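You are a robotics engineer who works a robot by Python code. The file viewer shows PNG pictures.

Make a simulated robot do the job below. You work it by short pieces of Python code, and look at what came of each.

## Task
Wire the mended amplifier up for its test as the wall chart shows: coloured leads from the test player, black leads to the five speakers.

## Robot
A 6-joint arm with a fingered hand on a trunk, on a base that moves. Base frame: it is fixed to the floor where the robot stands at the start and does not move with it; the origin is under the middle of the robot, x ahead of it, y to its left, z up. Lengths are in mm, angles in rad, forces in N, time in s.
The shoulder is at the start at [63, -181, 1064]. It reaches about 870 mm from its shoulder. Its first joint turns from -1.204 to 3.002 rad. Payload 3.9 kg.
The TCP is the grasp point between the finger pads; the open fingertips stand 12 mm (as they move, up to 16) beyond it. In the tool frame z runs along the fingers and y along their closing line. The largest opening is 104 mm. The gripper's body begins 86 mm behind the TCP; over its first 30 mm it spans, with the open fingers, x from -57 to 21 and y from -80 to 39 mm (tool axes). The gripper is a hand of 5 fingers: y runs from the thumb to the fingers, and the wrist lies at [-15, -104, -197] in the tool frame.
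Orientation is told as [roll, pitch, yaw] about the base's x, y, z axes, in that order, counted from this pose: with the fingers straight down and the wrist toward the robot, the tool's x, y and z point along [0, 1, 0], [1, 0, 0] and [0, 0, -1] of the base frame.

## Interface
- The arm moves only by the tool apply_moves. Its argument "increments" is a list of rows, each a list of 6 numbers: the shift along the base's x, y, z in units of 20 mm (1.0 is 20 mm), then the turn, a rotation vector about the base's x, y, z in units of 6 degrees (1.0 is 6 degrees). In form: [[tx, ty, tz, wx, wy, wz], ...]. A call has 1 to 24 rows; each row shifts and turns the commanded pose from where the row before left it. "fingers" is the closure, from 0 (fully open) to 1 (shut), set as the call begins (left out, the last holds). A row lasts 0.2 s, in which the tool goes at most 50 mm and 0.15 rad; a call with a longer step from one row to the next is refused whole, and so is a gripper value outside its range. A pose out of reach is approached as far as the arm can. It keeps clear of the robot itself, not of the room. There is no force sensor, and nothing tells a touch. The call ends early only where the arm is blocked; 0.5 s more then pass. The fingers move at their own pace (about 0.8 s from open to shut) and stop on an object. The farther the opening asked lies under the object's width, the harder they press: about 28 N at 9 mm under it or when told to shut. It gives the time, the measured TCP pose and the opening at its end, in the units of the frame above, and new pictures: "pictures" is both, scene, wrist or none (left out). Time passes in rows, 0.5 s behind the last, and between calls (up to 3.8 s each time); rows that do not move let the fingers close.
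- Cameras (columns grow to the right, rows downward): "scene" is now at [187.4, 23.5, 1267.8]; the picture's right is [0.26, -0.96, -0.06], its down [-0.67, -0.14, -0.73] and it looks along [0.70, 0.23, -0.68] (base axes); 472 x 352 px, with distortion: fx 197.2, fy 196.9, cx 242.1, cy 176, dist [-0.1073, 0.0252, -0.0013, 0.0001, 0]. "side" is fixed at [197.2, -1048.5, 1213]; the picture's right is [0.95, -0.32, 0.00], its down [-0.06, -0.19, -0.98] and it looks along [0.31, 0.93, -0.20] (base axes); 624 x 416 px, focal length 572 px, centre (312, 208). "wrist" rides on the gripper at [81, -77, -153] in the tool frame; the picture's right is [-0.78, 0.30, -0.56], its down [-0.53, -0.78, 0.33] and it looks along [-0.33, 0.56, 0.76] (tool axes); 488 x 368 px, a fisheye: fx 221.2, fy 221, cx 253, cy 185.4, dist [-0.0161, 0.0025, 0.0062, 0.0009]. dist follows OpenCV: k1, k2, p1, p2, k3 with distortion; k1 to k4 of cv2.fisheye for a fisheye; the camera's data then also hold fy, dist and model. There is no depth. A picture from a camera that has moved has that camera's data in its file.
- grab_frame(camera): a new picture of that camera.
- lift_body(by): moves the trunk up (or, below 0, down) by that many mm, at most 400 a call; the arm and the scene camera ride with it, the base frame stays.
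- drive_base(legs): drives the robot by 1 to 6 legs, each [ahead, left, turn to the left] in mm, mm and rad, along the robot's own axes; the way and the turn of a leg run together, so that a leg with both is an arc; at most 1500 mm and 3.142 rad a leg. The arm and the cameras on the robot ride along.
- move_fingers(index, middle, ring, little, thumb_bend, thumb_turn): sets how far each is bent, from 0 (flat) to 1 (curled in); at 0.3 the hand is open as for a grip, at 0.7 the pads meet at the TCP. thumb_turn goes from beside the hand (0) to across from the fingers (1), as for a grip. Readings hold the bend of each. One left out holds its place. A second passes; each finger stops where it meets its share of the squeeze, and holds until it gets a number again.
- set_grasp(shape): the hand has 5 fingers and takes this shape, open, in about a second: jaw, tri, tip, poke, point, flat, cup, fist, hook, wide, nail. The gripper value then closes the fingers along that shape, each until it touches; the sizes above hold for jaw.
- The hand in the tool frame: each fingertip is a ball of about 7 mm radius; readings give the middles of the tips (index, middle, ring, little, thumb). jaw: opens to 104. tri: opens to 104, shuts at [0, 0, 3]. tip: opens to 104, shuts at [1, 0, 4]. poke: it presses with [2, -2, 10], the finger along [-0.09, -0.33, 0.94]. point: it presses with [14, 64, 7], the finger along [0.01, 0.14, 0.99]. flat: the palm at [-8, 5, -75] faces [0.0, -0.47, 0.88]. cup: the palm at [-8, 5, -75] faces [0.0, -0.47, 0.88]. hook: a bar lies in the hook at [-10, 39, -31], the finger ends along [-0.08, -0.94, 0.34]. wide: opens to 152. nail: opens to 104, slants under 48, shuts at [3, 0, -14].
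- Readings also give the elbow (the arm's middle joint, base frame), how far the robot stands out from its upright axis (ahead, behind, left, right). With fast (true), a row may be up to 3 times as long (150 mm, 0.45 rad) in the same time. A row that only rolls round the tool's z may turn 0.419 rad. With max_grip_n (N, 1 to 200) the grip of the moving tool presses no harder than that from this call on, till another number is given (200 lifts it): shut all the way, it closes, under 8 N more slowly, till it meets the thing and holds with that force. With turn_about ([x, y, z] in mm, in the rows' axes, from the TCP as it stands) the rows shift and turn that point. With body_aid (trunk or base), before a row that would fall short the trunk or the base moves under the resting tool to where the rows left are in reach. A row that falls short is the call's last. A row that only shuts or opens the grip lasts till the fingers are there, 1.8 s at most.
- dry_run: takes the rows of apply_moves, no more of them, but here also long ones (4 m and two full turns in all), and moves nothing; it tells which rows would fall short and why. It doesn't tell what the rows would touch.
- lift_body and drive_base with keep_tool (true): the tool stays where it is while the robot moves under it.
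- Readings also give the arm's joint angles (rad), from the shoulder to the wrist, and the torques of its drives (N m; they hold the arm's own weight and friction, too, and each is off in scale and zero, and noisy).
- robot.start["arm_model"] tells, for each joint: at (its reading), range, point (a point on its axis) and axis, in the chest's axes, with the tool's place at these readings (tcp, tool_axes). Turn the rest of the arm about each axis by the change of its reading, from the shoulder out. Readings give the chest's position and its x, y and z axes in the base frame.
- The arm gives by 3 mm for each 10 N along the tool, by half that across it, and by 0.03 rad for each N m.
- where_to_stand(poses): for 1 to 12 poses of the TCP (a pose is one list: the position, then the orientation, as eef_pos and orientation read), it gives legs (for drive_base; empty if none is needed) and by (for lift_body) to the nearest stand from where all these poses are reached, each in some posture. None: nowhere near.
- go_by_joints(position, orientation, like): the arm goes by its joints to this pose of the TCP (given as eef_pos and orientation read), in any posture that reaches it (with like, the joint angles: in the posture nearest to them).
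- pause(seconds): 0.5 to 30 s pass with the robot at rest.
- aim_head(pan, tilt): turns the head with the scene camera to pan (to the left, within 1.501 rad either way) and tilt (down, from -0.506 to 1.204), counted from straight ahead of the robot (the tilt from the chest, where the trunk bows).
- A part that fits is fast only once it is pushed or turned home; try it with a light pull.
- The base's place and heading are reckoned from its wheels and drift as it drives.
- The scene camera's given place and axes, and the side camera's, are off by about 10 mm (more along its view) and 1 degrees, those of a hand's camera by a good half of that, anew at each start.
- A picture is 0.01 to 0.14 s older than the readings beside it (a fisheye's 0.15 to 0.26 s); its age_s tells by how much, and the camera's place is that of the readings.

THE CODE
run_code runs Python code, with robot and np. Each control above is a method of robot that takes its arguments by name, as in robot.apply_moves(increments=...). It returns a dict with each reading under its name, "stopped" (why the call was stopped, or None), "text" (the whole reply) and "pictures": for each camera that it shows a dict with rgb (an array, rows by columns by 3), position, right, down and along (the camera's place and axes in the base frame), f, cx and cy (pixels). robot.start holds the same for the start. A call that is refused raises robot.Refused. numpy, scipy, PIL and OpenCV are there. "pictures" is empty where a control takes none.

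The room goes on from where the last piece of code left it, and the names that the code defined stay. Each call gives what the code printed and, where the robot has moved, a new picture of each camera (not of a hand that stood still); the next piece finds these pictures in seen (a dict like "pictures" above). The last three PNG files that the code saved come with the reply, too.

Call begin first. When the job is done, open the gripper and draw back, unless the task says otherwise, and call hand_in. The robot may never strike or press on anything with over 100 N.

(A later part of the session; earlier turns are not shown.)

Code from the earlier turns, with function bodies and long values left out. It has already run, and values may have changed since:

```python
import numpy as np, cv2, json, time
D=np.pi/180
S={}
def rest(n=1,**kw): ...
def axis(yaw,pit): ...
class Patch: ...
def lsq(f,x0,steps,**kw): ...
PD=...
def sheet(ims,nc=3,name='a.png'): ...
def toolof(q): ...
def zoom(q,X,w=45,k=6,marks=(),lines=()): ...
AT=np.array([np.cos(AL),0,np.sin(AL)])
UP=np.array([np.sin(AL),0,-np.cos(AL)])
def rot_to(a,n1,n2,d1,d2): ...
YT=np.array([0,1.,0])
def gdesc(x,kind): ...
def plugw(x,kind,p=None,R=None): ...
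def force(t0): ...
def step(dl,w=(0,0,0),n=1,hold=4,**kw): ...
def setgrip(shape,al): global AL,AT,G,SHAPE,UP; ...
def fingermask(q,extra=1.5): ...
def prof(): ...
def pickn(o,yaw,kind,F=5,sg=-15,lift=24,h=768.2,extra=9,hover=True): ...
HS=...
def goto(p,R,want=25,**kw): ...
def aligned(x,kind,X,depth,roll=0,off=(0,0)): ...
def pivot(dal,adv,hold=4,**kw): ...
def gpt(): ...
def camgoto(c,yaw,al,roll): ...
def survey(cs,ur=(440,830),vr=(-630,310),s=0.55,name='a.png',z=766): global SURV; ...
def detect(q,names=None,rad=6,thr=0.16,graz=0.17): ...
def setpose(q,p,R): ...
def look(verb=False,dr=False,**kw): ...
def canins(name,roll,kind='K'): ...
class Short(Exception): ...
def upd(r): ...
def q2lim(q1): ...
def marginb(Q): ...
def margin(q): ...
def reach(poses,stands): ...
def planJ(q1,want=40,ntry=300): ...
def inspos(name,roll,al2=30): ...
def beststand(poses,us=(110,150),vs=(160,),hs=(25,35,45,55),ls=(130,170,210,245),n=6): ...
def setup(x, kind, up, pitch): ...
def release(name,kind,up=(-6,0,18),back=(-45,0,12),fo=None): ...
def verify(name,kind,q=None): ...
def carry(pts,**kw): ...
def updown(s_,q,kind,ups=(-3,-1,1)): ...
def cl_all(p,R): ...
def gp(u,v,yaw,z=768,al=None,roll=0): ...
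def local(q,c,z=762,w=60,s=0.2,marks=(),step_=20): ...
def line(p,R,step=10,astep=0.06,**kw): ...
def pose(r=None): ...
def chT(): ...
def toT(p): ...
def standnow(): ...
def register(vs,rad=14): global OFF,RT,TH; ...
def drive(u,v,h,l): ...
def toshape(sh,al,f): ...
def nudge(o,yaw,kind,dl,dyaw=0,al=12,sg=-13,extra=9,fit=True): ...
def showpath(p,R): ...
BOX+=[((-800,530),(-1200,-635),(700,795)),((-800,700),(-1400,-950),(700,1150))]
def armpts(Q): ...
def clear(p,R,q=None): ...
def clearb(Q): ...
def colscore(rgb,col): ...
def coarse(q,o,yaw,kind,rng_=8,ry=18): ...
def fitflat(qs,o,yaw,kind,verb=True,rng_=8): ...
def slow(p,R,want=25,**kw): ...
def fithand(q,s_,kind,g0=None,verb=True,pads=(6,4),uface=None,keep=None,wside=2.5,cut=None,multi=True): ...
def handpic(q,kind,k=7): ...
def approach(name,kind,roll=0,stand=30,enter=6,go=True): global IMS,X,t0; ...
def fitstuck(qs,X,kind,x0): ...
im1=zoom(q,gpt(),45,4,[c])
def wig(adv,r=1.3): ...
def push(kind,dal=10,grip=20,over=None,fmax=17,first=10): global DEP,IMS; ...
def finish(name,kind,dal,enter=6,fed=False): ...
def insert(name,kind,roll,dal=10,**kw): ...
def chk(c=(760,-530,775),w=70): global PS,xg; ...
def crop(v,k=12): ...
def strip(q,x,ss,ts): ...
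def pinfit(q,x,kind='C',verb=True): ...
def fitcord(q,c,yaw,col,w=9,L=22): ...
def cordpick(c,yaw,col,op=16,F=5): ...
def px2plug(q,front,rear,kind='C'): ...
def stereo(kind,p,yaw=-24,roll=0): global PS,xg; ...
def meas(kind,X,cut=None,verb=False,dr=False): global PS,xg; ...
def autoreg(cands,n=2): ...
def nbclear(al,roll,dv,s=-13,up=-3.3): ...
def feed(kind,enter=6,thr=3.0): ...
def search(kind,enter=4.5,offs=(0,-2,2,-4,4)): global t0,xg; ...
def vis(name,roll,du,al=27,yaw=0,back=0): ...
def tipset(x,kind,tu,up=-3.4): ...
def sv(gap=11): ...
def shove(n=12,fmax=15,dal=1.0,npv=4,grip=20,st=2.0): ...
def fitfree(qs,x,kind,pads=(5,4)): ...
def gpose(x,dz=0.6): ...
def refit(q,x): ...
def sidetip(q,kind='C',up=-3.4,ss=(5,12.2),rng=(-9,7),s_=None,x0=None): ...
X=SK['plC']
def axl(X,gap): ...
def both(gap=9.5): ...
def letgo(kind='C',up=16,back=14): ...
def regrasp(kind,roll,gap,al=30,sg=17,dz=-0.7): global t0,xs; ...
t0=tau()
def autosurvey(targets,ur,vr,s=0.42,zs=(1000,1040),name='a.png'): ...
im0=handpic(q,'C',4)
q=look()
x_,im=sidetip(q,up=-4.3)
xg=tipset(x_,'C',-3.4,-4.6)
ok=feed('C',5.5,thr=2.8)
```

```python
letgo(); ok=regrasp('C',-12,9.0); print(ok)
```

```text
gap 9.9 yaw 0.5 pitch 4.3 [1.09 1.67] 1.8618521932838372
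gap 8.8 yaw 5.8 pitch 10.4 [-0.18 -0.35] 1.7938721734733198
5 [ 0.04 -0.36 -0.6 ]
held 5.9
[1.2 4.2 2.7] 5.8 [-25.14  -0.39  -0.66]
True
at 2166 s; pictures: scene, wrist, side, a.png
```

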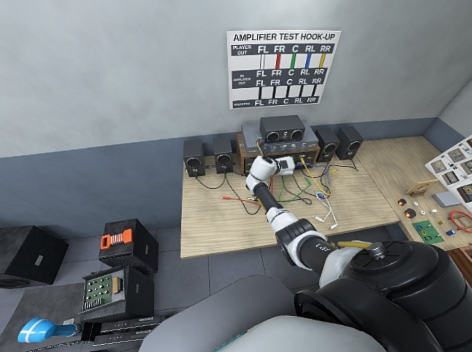

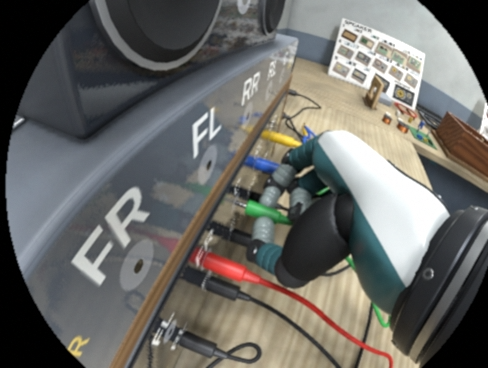

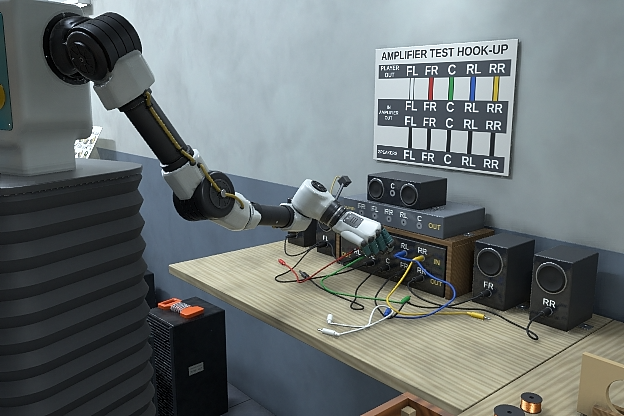

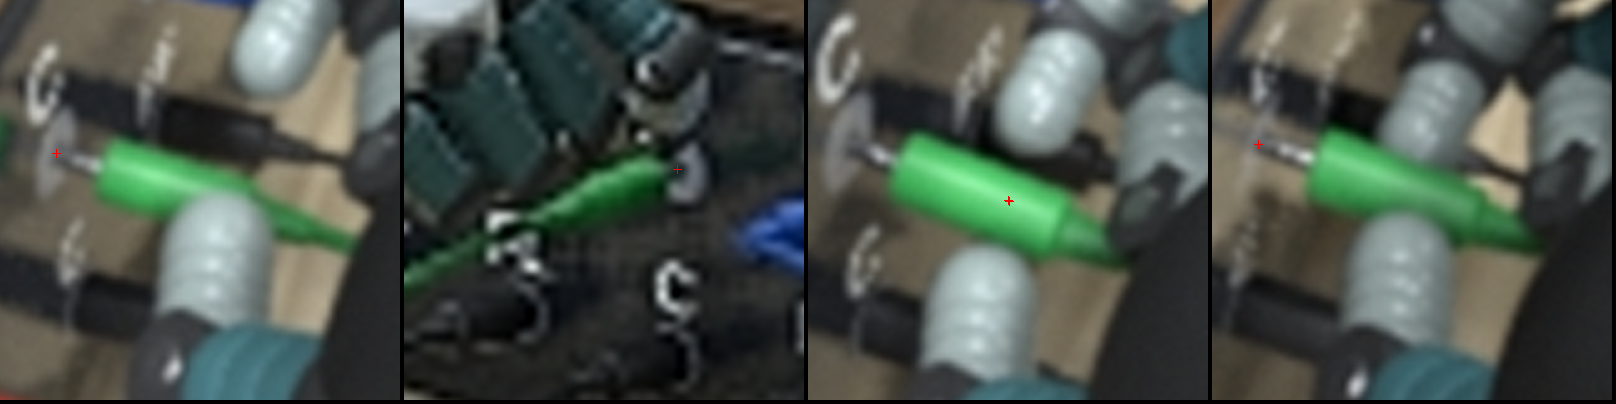

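```python
F=shove(n=10,fmax=13.5,dal=1.0,grip=17); both(0)
```

```text
-23:1.8 -21:3.2 -19:4.2 -17:5.2 -15:7.5 -13:9.8 -11:11.7 -9:8.9 -7:11.2 -5:14.9 [14.9  2.5  2.1] 6.7 [25.  9.  3.]
at 2176 s; pictures: scene, wrist, side, c.png, b.png
```

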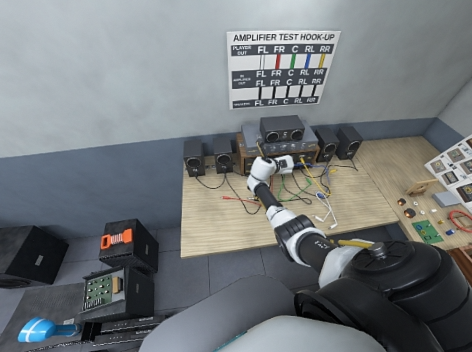

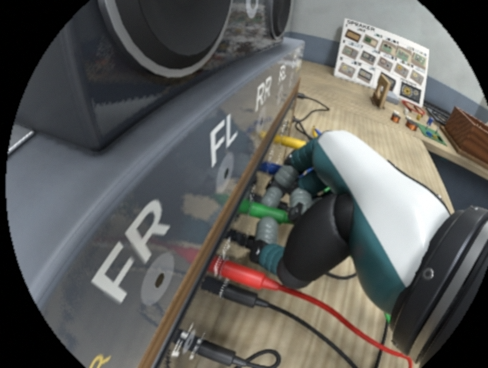

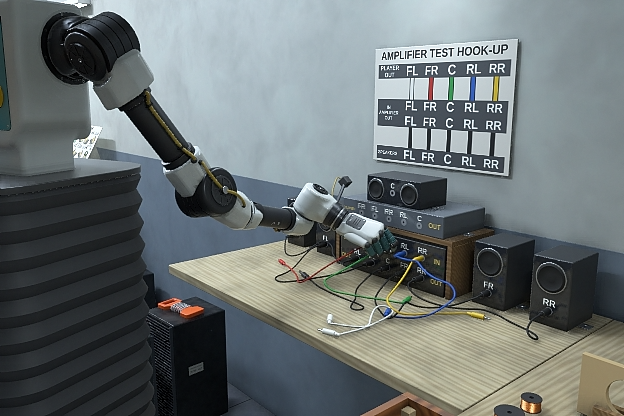

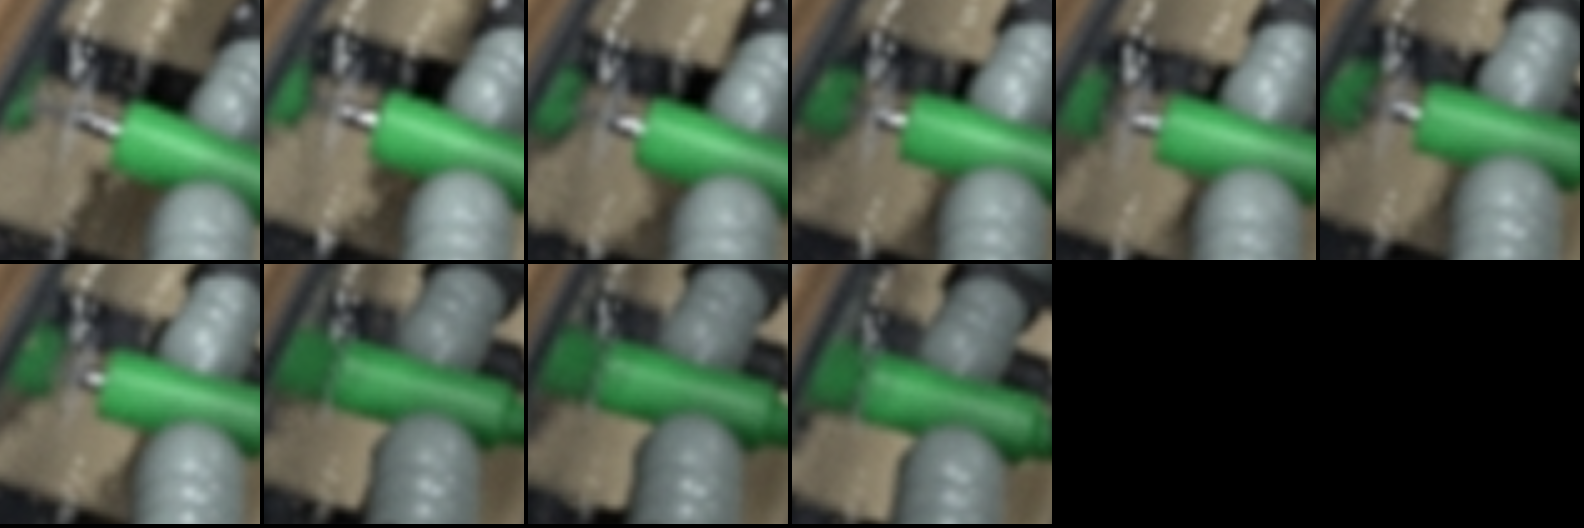

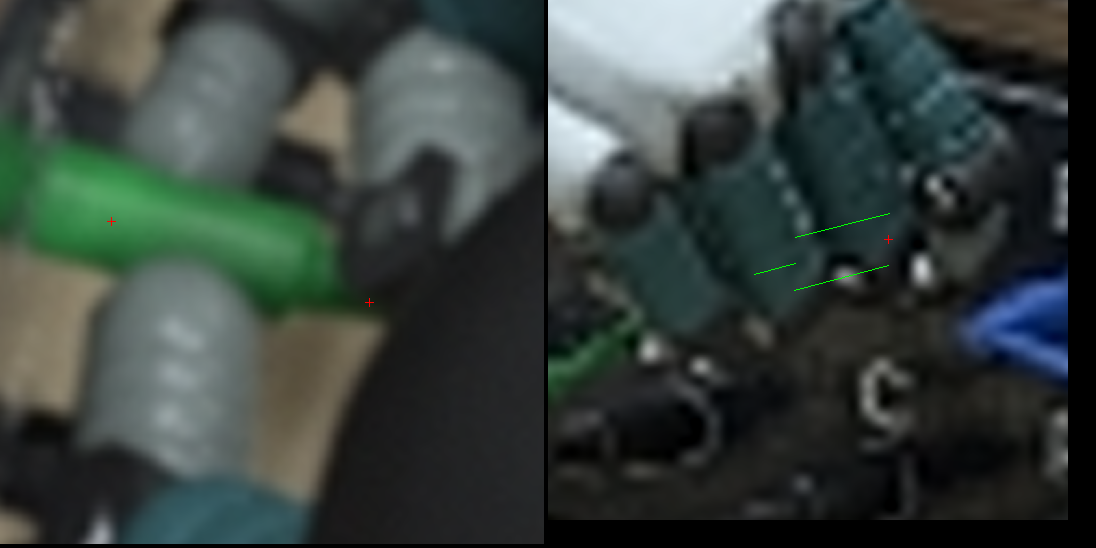

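```python
release('inC','C')
print(gpt())
step([-20,0,25],n=2)
autosurvey([(560,-280),(660,-300)],ur=(440,830),vr=(-500,-60),s=0.35)
```

```text
pull [-3.5  4.4  2.1]
inC gap by rear edge 8.00 rings 7
[ 731.84 -152.83  869.12]
[([560, -280, 1000], 90, 10, 20), ([660, -300, 1000], 50, -5, 10)]
at 2195 s; pictures: scene, wrist, side, b.png, a.png
```

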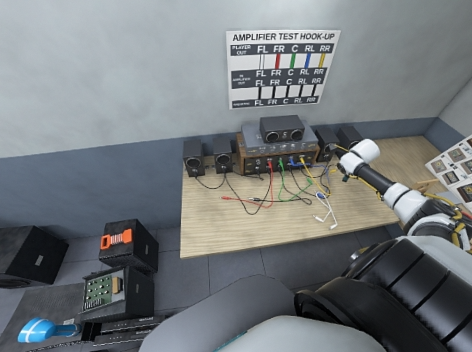

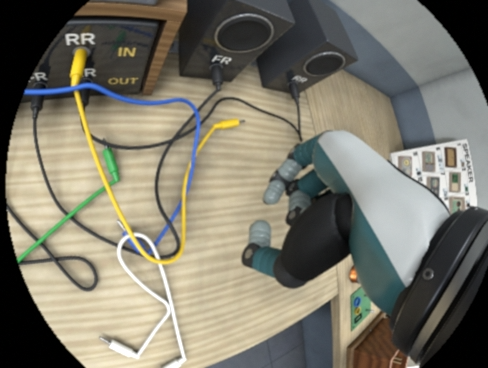

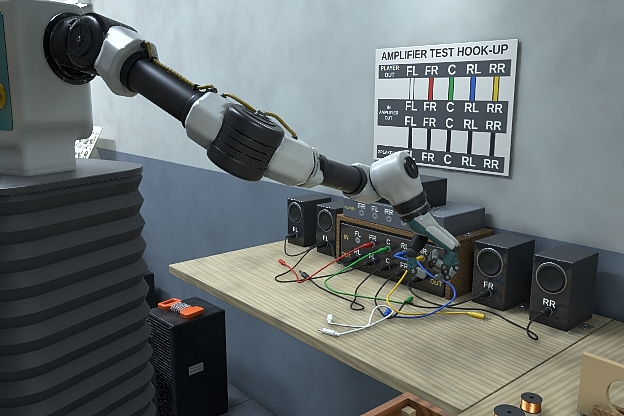

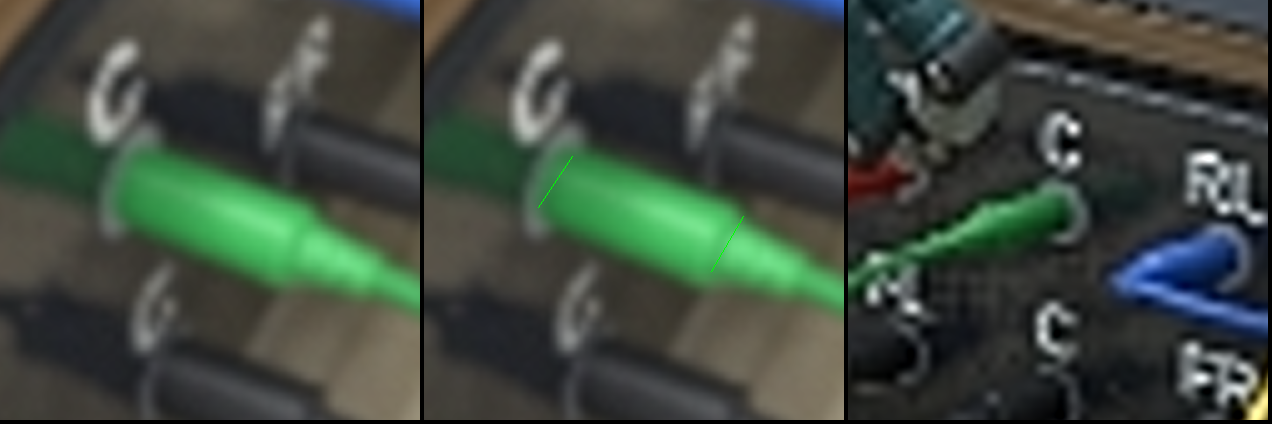

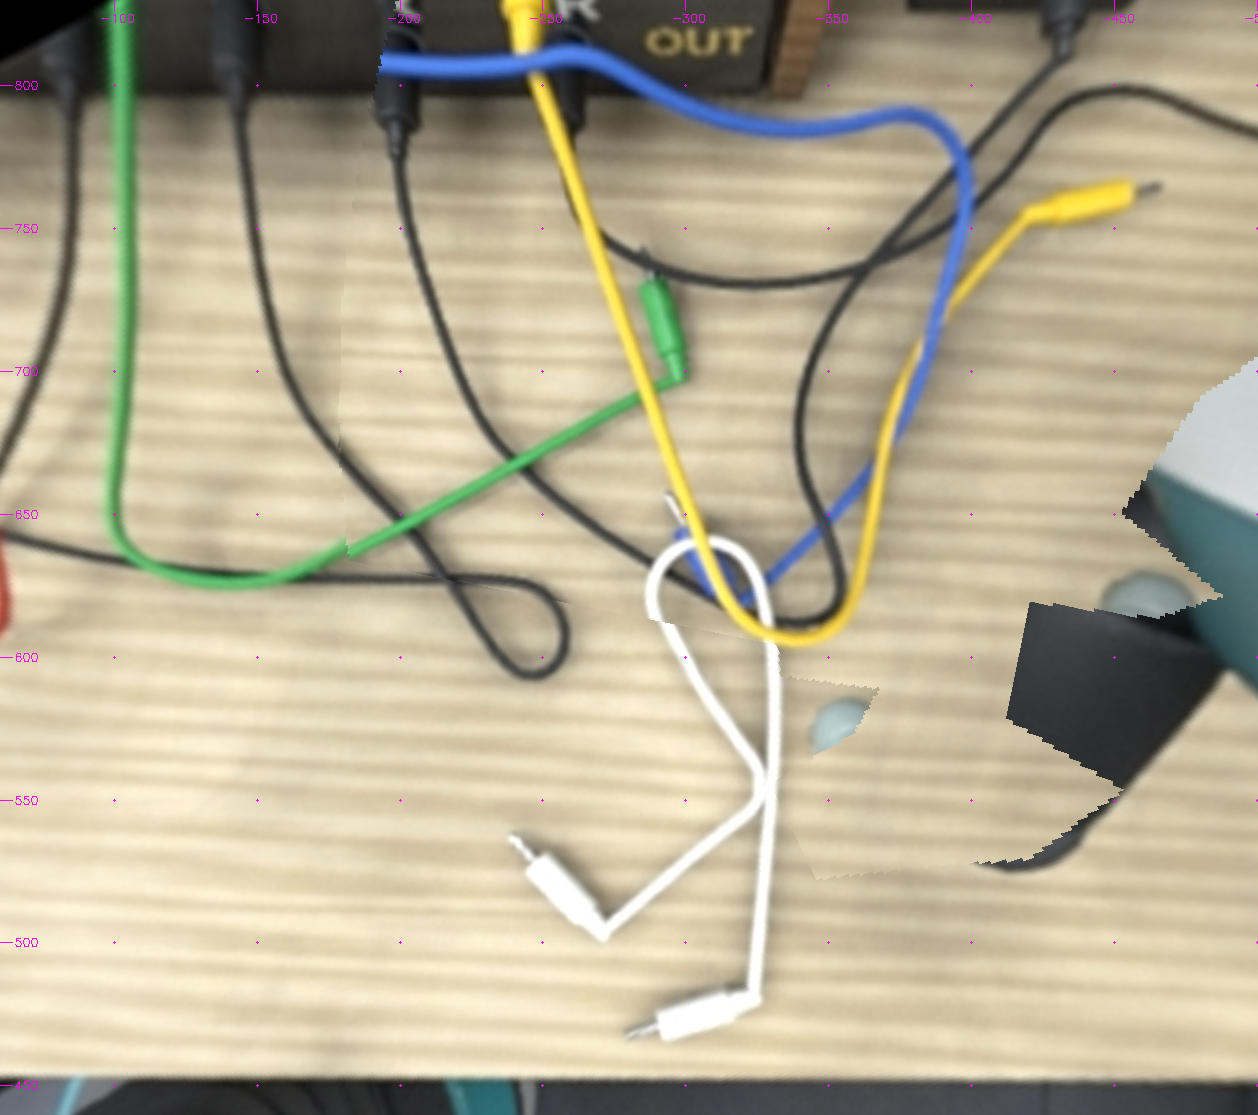

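```python
print(HS.round(0)); print(gpt())
```

```text
[[  82.  -85. -156.   20.]
 [ -15.  -71. -153.   48.]
 [ -15. -104. -197.   60.]
 [ -15.  -35. -120.   38.]
 [   8.   20.  -88.   16.]
 [ -45.   20.  -85.   16.]
 [ -18.   20.  -90.   18.]
 [   0.  -30.  -80.   18.]
 [   0.  -42.  -50.   13.]
 [ -46.   25.  -48.    9.]
 [ -42.    0.  -48.    9.]
 [ -27.   30.  -38.    9.]
 [ -26.    0.  -40.    9.]
 [ -10.   30.  -33.    9.]
 [  -9.    0.  -35.    9.]
 [   3.   48.  -36.    9.]
 [   2.  -42.  -19.    9.]]
[ 645.29 -400.69  866.36]
at 2195 s; pictures: none, as the robot has not moved
```

```python
import contextlib
ZONES=[[[595,-400,700],[800,-40,845]]]
print(BOX[:2])
@contextlib.contextmanager
def zone():
    global HS,BOX
    h,b=HS,BOX
    HS=np.vstack([HS,[[3,18,-12,8],[2,-18,-12,8]]]); BOX=list(BOX)+[np.array(z,float).T for z in ZONES]
    try: yield
    finally: HS,BOX=h,b
def fly(p,R,want=15):
    with zone():
        c=clear(*pose())
        if c[0]<0: raise Short('start in zone %s'%(c,))
        r=goto(p,R,want=want)
    if r is None or r['stopped']: raise Short('no flight')
    return r
_as=autosurvey
def asurvey(*a,**k):
    with zone():
        c=clear(*pose())
        if c[0]<0: raise Short('start in zone %s'%(c,))
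        _as(*a,**k)
with zone(): print(clear(*pose()))
COL='white'; setgrip('nail',27)
fly(*gp(520,-263,43,812,27))
xg=pickn(np.array([531,-251.]),43*D,'C',sg=-17,lift=20,h=767.9)
```

```text
[((448, 1100), (-625, 302), (700, 760)), ((794, 1020), (-345, 26), (760, 884))]
(12.2, 17)
flat [ 528.2 -247.7  764.9] [45.6  0. ] rms 1.0 coarse 0.76 [-0.8 -0.7]
flat [ 527.9 -246.8  764.9] [44.9  0. ] rms 1.42 coarse 0.84 [-0.3 -0.1]
at [ 0.95  0.24  0.22 -0.07 -0.15  0.24] 768.1 -3.5
shut 7.2 [4.4, 9.8, -14.3] [3.2, -13.3, -16.1] 767.8 [ 0.06 -0.13 -2.07]
hand s=-16.3 y=-0.1 up=-2.9 yaw=-1.3 pitch=-0.0 tip [30.  -0.8 -2.9] rms 0.95
lifted 6.8 [4.4, 9.8, -14.3] [3.2, -13.3, -16.1]
hand s=-16.1 y=-0.5 up=-2.9 yaw=1.5 pitch=-0.0 tip [29.8  0.3 -2.9] rms 1.0
at 2211 s; pictures: scene, wrist, side, a.png
```

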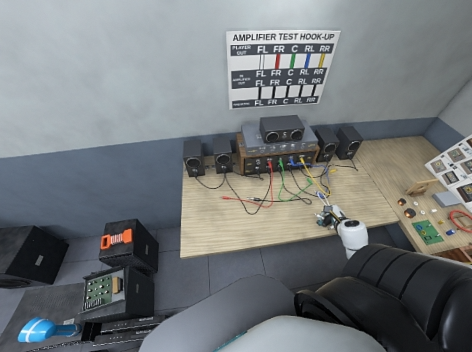

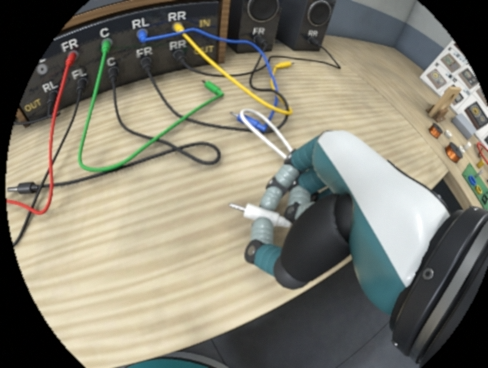

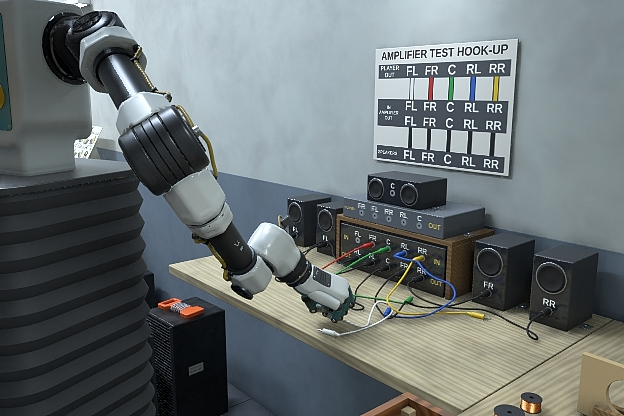

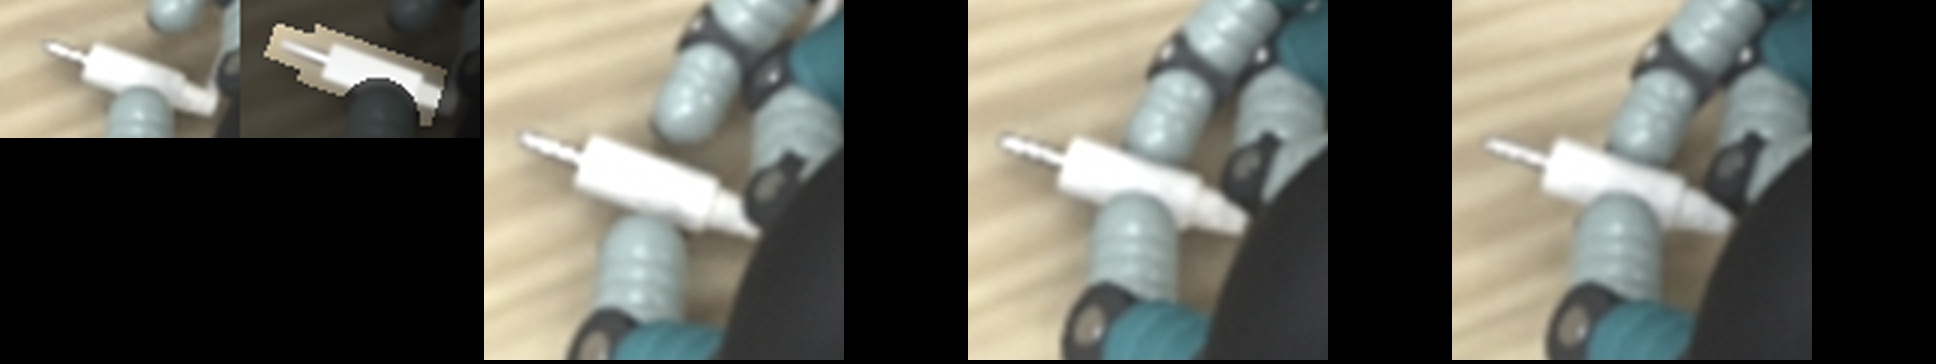

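```python
rest(4,fingers=1.0,max_grip_n=8); q=look(); xg=pinfit(q,xg); im0=handpic(q,'C',4)
for a in ((530,-180,45,800,27),(560,-60,45,830,27),(620,0,25,855,27)):
    line(*gp(*a)); print(S['opening'])
q=look(); im1=cv2.resize(q['rgb'],None,fx=1,fy=1)
line(*gp(690,-30,-5,858,27,-5)); line(*gp(705,-38,-27,855,27,-10)); rest(3)
q=look(); print(S['opening']); xg=pinfit(q,setup(xg,'C',-3.8,2)); x_,im=sidetip(q,up=-3.8)
sheet([im0,im1,handpic(q,'C',4),im],4)
```

```text
pin s=-16.4 y=-0.6 up=-2.9 yaw=-2.5 pitch=-0.0 tip [30.1 -1.9 -2.9] body off -0.04 w 10.9
6.1
6.1
Traceback (most recent call last):
  File "code267", line 3, in <module>
    line(*gp(*a)); print(S['opening'])
    ~~~~^^^^^^^^^
  File "code77", line 4, in line
    if not ck['ok'] or ck['clear'][0]<0 or ck['margin']<min(0.02,margin(qnow())-0.01): raise Short('line '+str(ck))
                                                                                       ^^^^^^^^^^^^^^^^^^^^^^^^^^^^
Short: line {'ok': True, 'clear': (68.8, 16), 'margin': -0.05, 'jump': 0.08, 'q': array([-0.03, -0.08,  1.75, -0.72, -1.25,  1.69])}
at 2218 s; pictures: scene, wrist, side
```

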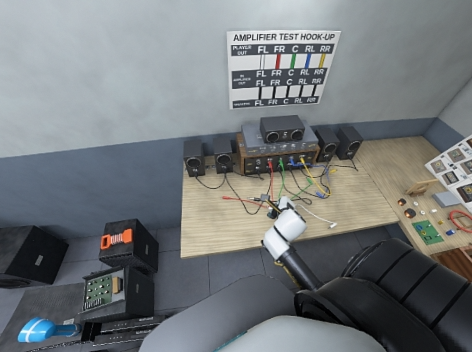

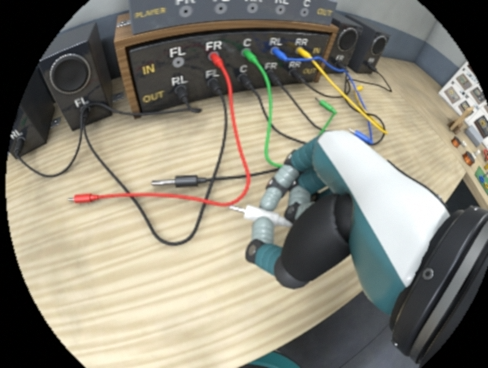

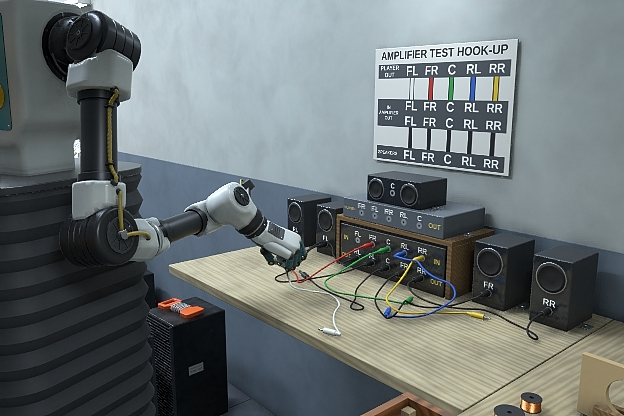

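```python
for a in ((640,-45,30,858,27),(700,-35,0,858,27,-5),(705,-38,-27,855,27,-10)):
    line(*gp(*a)); print(S['opening'])
rest(3)
q=look(); print(S['opening']); xg=pinfit(q,setup(xg,'C',-3.8,2)); x_,im=sidetip(q,up=-3.8)
sheet([im0,handpic(q,'C',4),im],4)
```

```text
6.1
6.1
6.1
6.1
pin s=-15.6 y=2.0 up=-3.8 yaw=-9.5 pitch=2.0 tip [29.3 -2.8 -2.8] body off 0.17 w 8.5
side: tip up -2.9 contrast 180/6 s=-15.6 y=2.0 up=-3.8 yaw=-9.4 pitch=1.8 tip [29.3 -2.7 -2.9]
at 2230 s; pictures: scene, wrist, side, a.png
```

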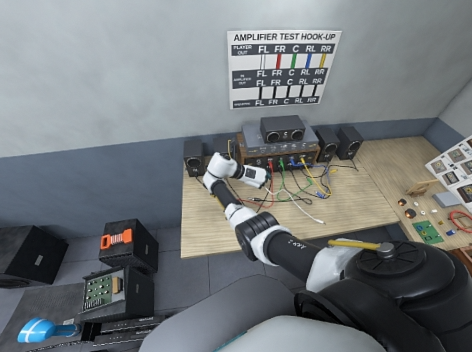

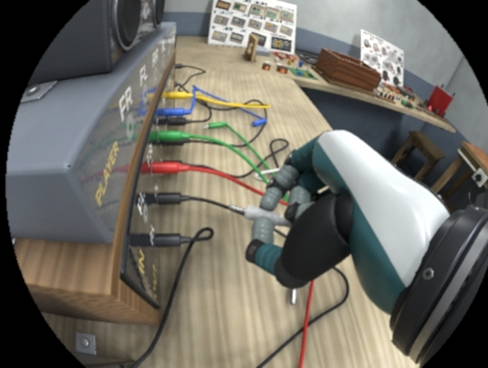

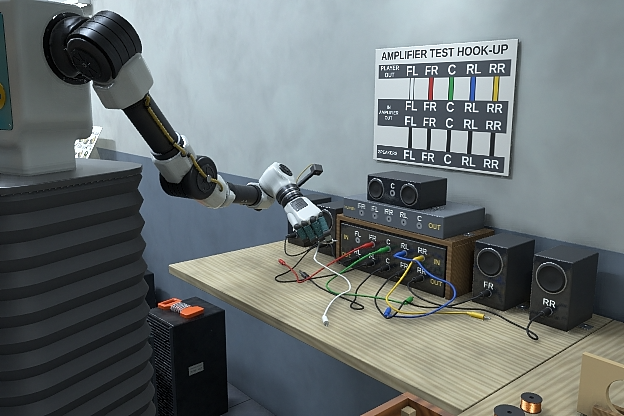

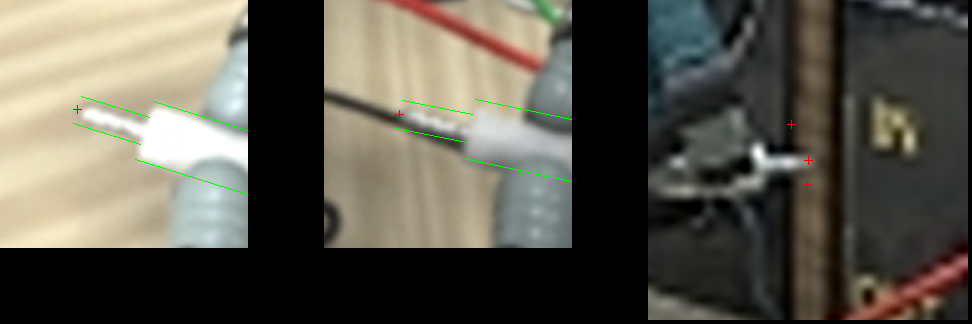

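```python
im=handpic(q,'C',10); z=zoom(q,plugw(xg,'C',*toolof(q))[0],31,10).astype(float)
ch=np.clip((z[...,2]/(z[...,0]+1)-0.65)*600,0,255).astype(np.uint8)
sheet([im,np.dstack([ch]*3),z.astype(np.uint8)],3)
```

```text
at 2230 s; pictures: a.png
```

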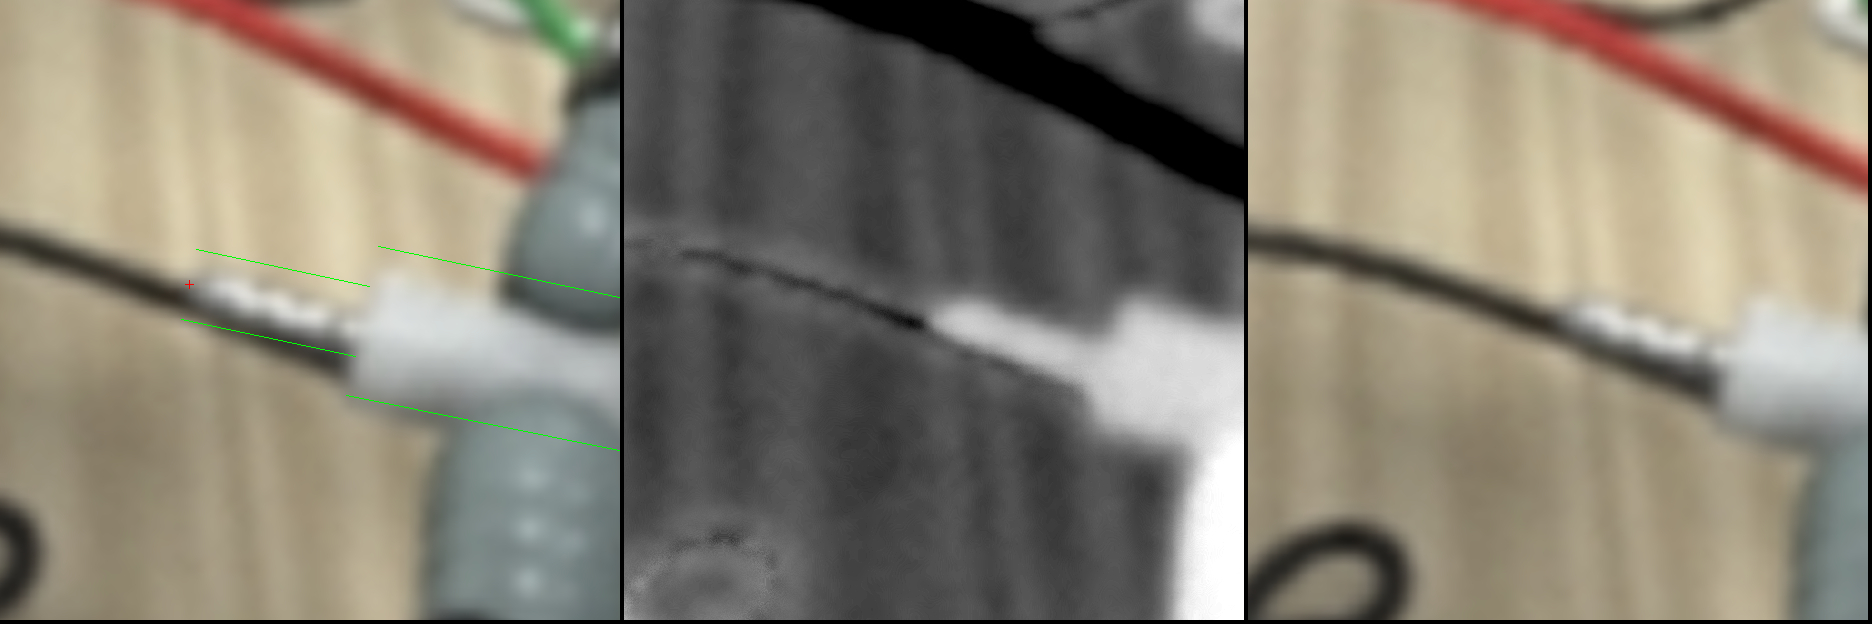

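```python
def pinfit(q,x,kind='C',verb=True):
    d=PD[kind]; x=np.array(x,float)
    tr=(lambda im:np.repeat(np.clip(im[...,2:3]/(im[...,0:1]+1),0,1.05)*300,3,-1)) if COL=='white' else (lambda im:im)
    for it in range(3):
        ts=np.arange(-3.2,3.21,0.2); ss=np.arange(2.,d['lp']-2.4,0.5); im,k=strip(q,x,ss,ts); b=im[...,2]
        b=b-np.percentile(b,45,axis=1)[:,None]; w=np.clip(b-0.3*b.max(1)[:,None],0,None); c=(w*ts).sum(1)/w.sum(1); wt=b.max(1)/b.max()
        tb=np.arange(-8,8.01,0.2); sb=np.arange(-5.5,-1.9,0.7); ib,_=strip(q,x,sb,tb); ib=tr(ib); cb=[]
        for r in range(len(sb)):
            e=[]
            for sg_ in (1,-1):
                m=(tb*sg_>2.5); t_=tb[m]*sg_; o_=np.argsort(t_); t_=t_[o_]; pr=ib[r][m][o_]; i_,u_=pr[:3].mean(0),pr[-4:].mean(0); f=np.clip((pr-u_)@(i_-u_)/((i_-u_)@(i_-u_)+1e-6),0,1); e.append(t_[0]+0.2*(f.sum()-.5))
            cb.append(((e[0]-e[1])/2,e[0]+e[1]))
        cb=np.array(cb); A=np.c_[np.ones(len(ss)+len(sb)),np.r_[ss,sb]]; W=np.r_[wt,np.ones(len(sb))*0.6]
        co=np.linalg.lstsq(A*W[:,None],np.r_[c,cb[:,0]]*W,rcond=None)[0]
        se=np.arange(-4,4.01,0.2); ie,_=strip(q,x,se,np.array([-3.8,-3.2,3.2,3.8])); ie=tr(ie); ds=[]
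        for j in range(4):
            pr=ie[:,j]; i_,u_=pr[:5].mean(0),pr[-5:].mean(0); f=np.clip((pr-u_)@(i_-u_)/((i_-u_)@(i_-u_)+1e-6),0,1); ds.append(se[0]+0.2*(f.sum()-.5))
        a=rot_to(AT,YT,UP,x[3],x[4]); x[:3]+=YT*co[0]/k+a*np.median(ds); x[3]+=co[1]/k
    if verb: print('pin',gdesc(x,kind),'body off %.2f w %.1f'%((cb[:,0]-co[0]-co[1]*sb).mean(),cb[:,1].mean()))
    return x
xg=pinfit(q,xg)
step([0,-8,0]); q=look(); xg=pinfit(q,xg); x_,im=sidetip(q,up=-3.8); sheet([handpic(q,'C',8),im],2)
```

```text
pin s=-15.9 y=-0.8 up=-3.8 yaw=-2.4 pitch=2.0 tip [29.7 -2.  -2.8] body off -0.07 w 10.5
pin s=-15.7 y=-1.6 up=-3.8 yaw=-0.4 pitch=2.0 tip [29.5 -1.7 -2.8] body off -0.26 w 11.4
side: tip up -3.3 contrast 117/43 s=-15.7 y=-1.6 up=-3.8 yaw=0.1 pitch=1.1 tip [29.5 -1.5 -3.3]
at 2231 s; pictures: scene, wrist, side, a.png
```

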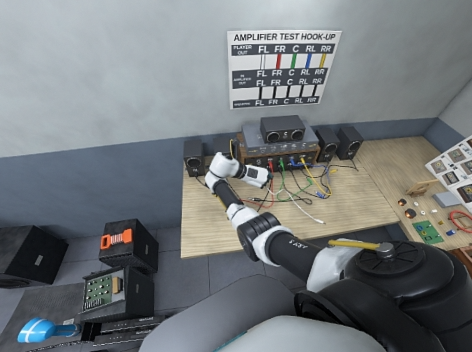

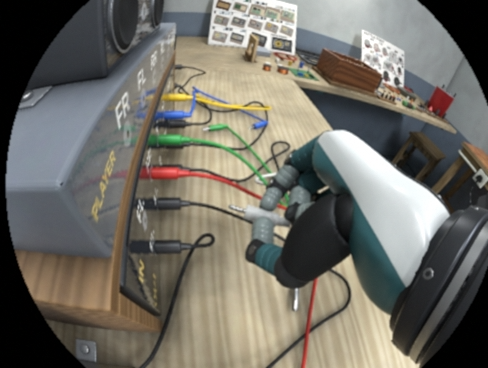

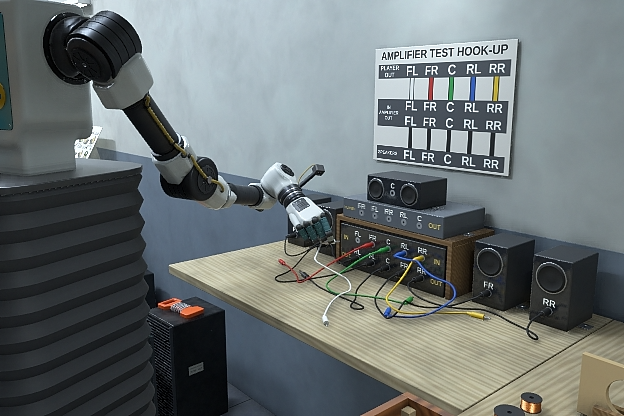

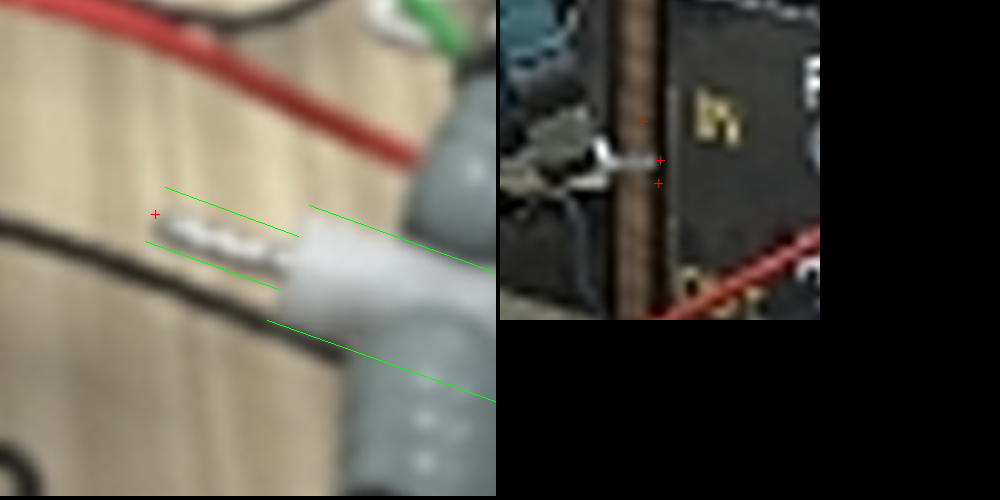

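```python
xg=tipset(x_,'C',-3.4,-3.8)
approach('inFL','C',roll=-14,stand=38,go=False)
print(S['opening'],gdesc(xg,'C'))
ok=feed('C',5.5,thr=2.8); print(ok,S['opening']); both()
```

```text
pin s=-16.1 y=-0.6 up=-3.8 yaw=-2.3 pitch=0.8 tip [29.8 -1.8 -3.4] body off -0.16 w 10.8
[-37.93  -0.01   1.25] [ 1.    0.05 -0.01] 4 True
[-32.27   0.38  -0.17] [1.   0.01 0.  ] 3 True
  moved in hand? [ 0.4 -0.5  0.2]
[-10.49   0.48  -0.12] [ 1.    0.06 -0.01] 0 [0. 0. 0.]
[-4.  0.  0.] [ 1.    0.06 -0.01] 0 [0. 0. 0.]
6.1 s=-16.7 y=0.6 up=-3.8 yaw=-5.6 pitch=0.8 tip [30.3 -2.3 -3.4]
feed -0.5:[-0.5  0.3  0. ] 1.1:[-0.4  0.1  0.1] 2.7:[-0.4  0.4  0.1] 4.3:[1.2 0.  0.3] 5.9:[2.  0.3 0.5]
True 5.3
at 2248 s; pictures: scene, wrist, side, a.png, b.png
```

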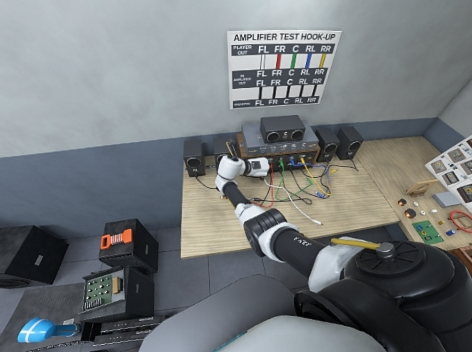

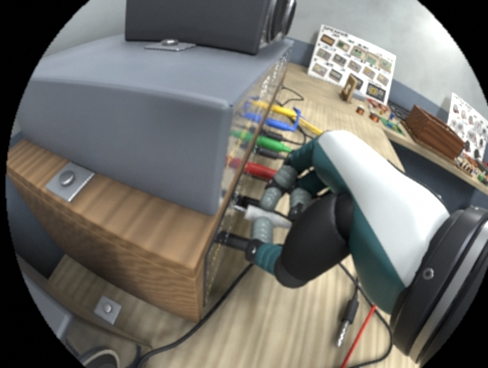

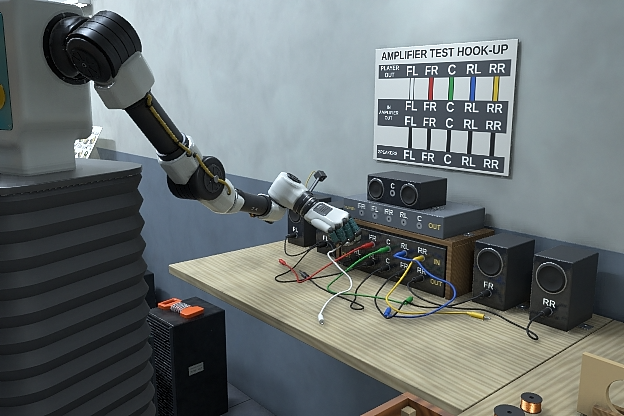

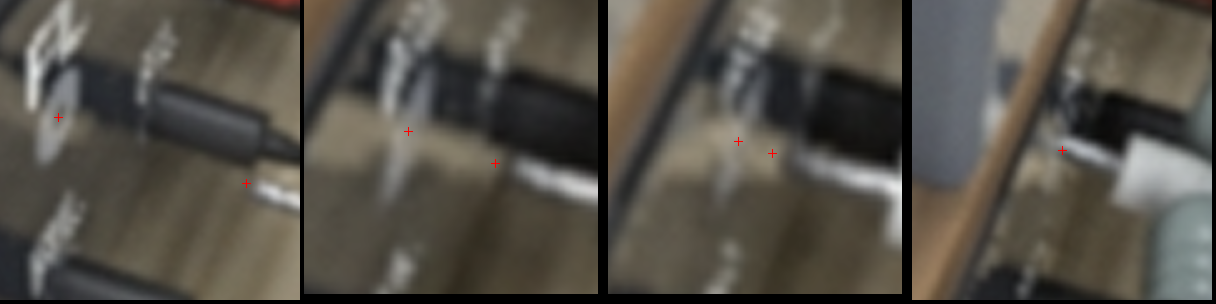

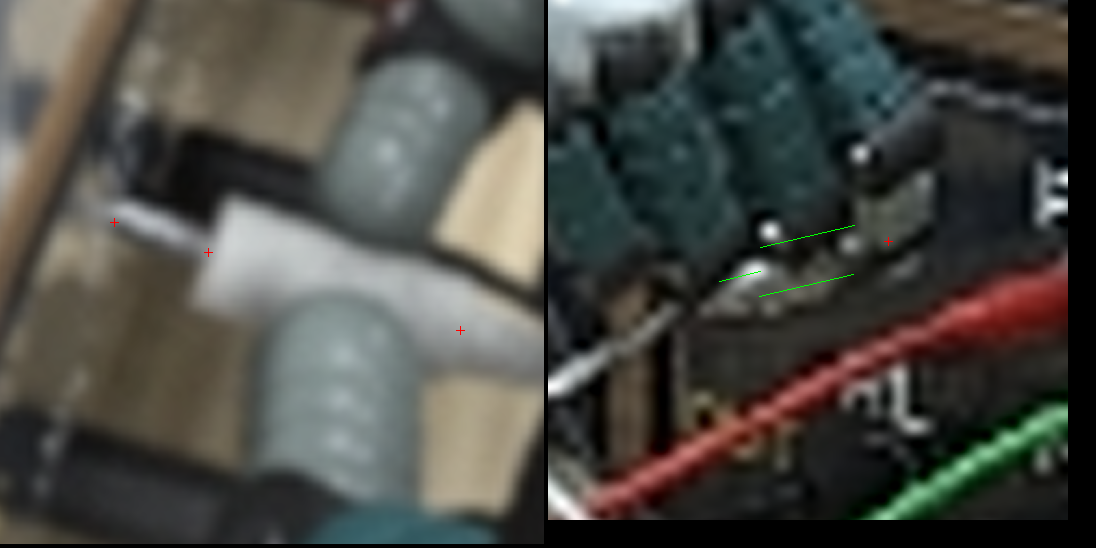

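```python
step([1.2,0,0.3],hold=3); print(force(t0))
letgo(); ok=regrasp('C',-12,9.0); print(ok)
```

```text
[2.35 0.94 0.81]
gap 9.2 yaw 6.9 pitch 10.4 [1.75 4.34] 2.6578896345964456
gap 9.3 yaw 10.2 pitch 11.8 [4.95 2.85] 3.484921347251202
3 [ 0.98 -0.68 -1.09]
held 4.8
[2.  3.9 2.1] 4.8 [-23.72   1.09   3.28]
True
at 2266 s; pictures: scene, wrist, side, a.png
```

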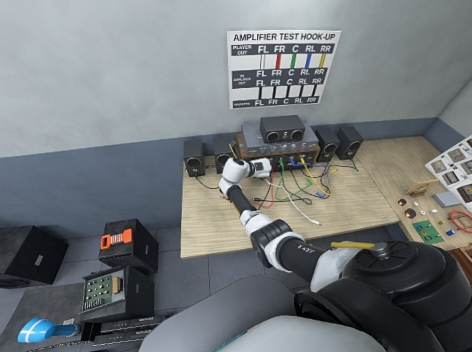

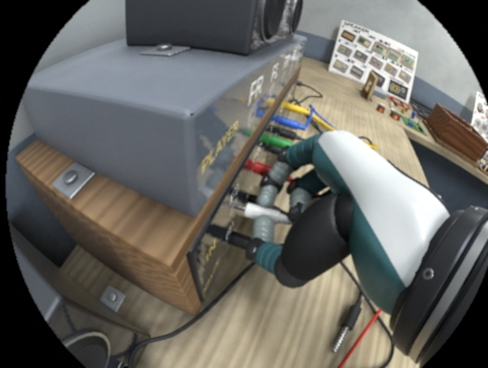

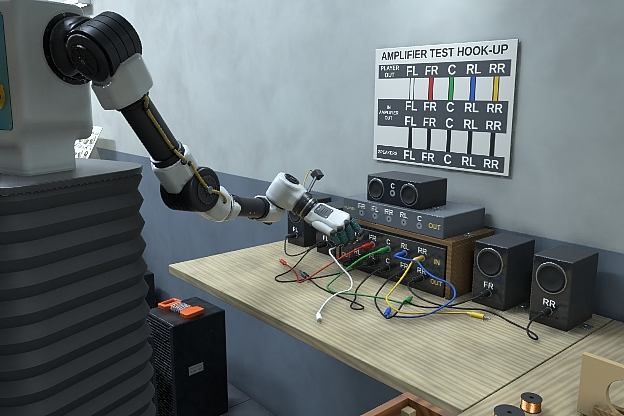

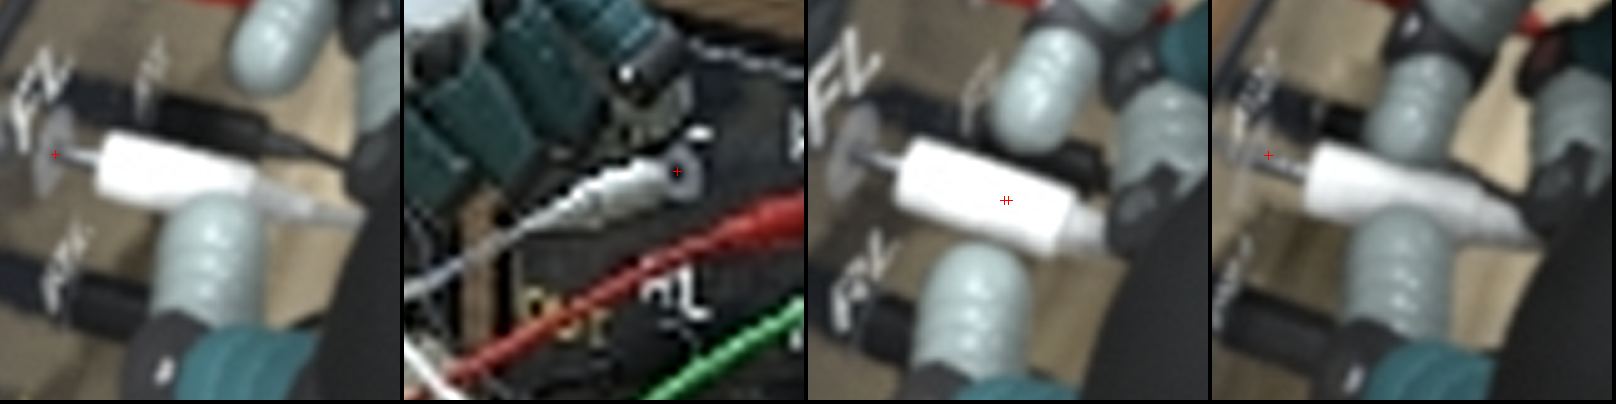

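```python
both(9); print(gpt()-X,force(t0))
```

```text
[-23.72   1.09   3.28] [2.02 3.87 2.07]
at 2266 s; pictures: b.png
```

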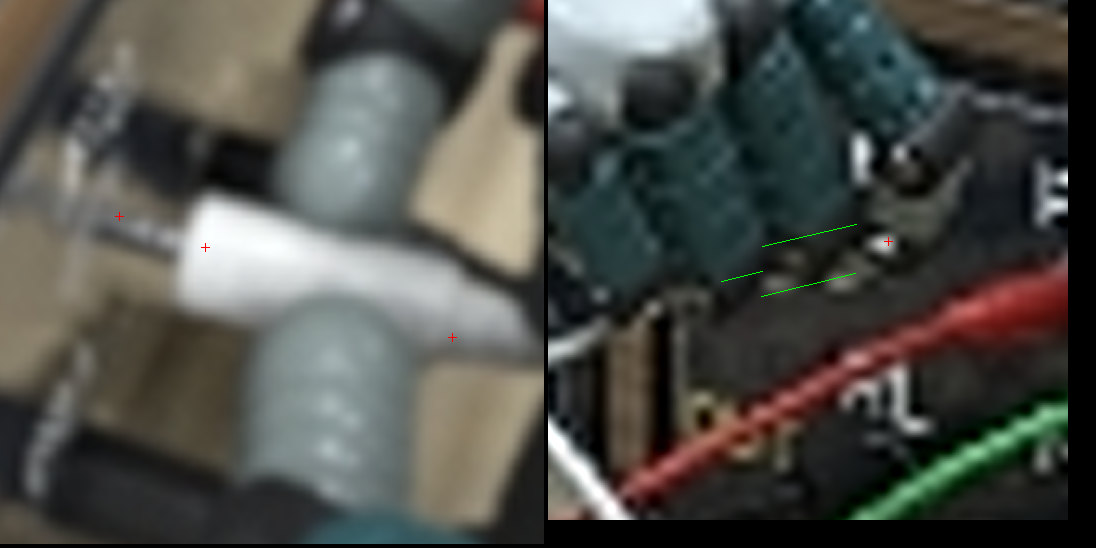

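```python
def fitstuck(qs,X,kind,x0):
    d=PD[kind]
    def mk(x): a=axis(x[1],x[2]); return X+[0,x[3],x[4]]-a*x[0],a,dict(d,lp=x[0])
    x=np.array(x0,float); wo=6 if COL=='white' else 1.5; wp=40 if COL=='white' else 0
    for pad in (5,4):
        ps=[Patch(q,*mk(x),mask=fingermask(q) if q['cam']=='wrist' else None,pad=pad if q['cam']=='wrist' else 2.5,ss=2 if q['cam']=='wrist' else 4,w=1 if q['cam']=='wrist' else (0.5 if COL=='white' else 1.5)) for q in qs]
        x,r,sd=lsq(lambda x:np.r_[np.concatenate([p.res(*mk(x)) for p in ps]),np.repeat(np.r_[x[3:]*wo,(x[2]-10*D)*wp],200)],x,[.15,.005,.005,.1,.1],n=8)
    print('gap %.1f yaw %.1f pitch %.1f'%(x[0],x[1]/D,x[2]/D),x[3:],r.std()); return x,ps,r.std()
step([0,-1,-2.5],hold=2)
letgo(); ok=regrasp('C',-12,9.0); print(ok)
```

```text
gap 9.1 yaw 5.7 pitch 9.9 [-0.02  0.03] 1.5729952569758578
gap 9.1 yaw 5.7 pitch 9.9 [-0.02  0.03] 1.572984534847916
3 [-0.16 -0.01 -1.1 ]
held 5.9
[0.4 2.8 1.8] 5.0 [-25.66   0.15  -0.77]
True
at 2284 s; pictures: scene, wrist, side, a.png
```

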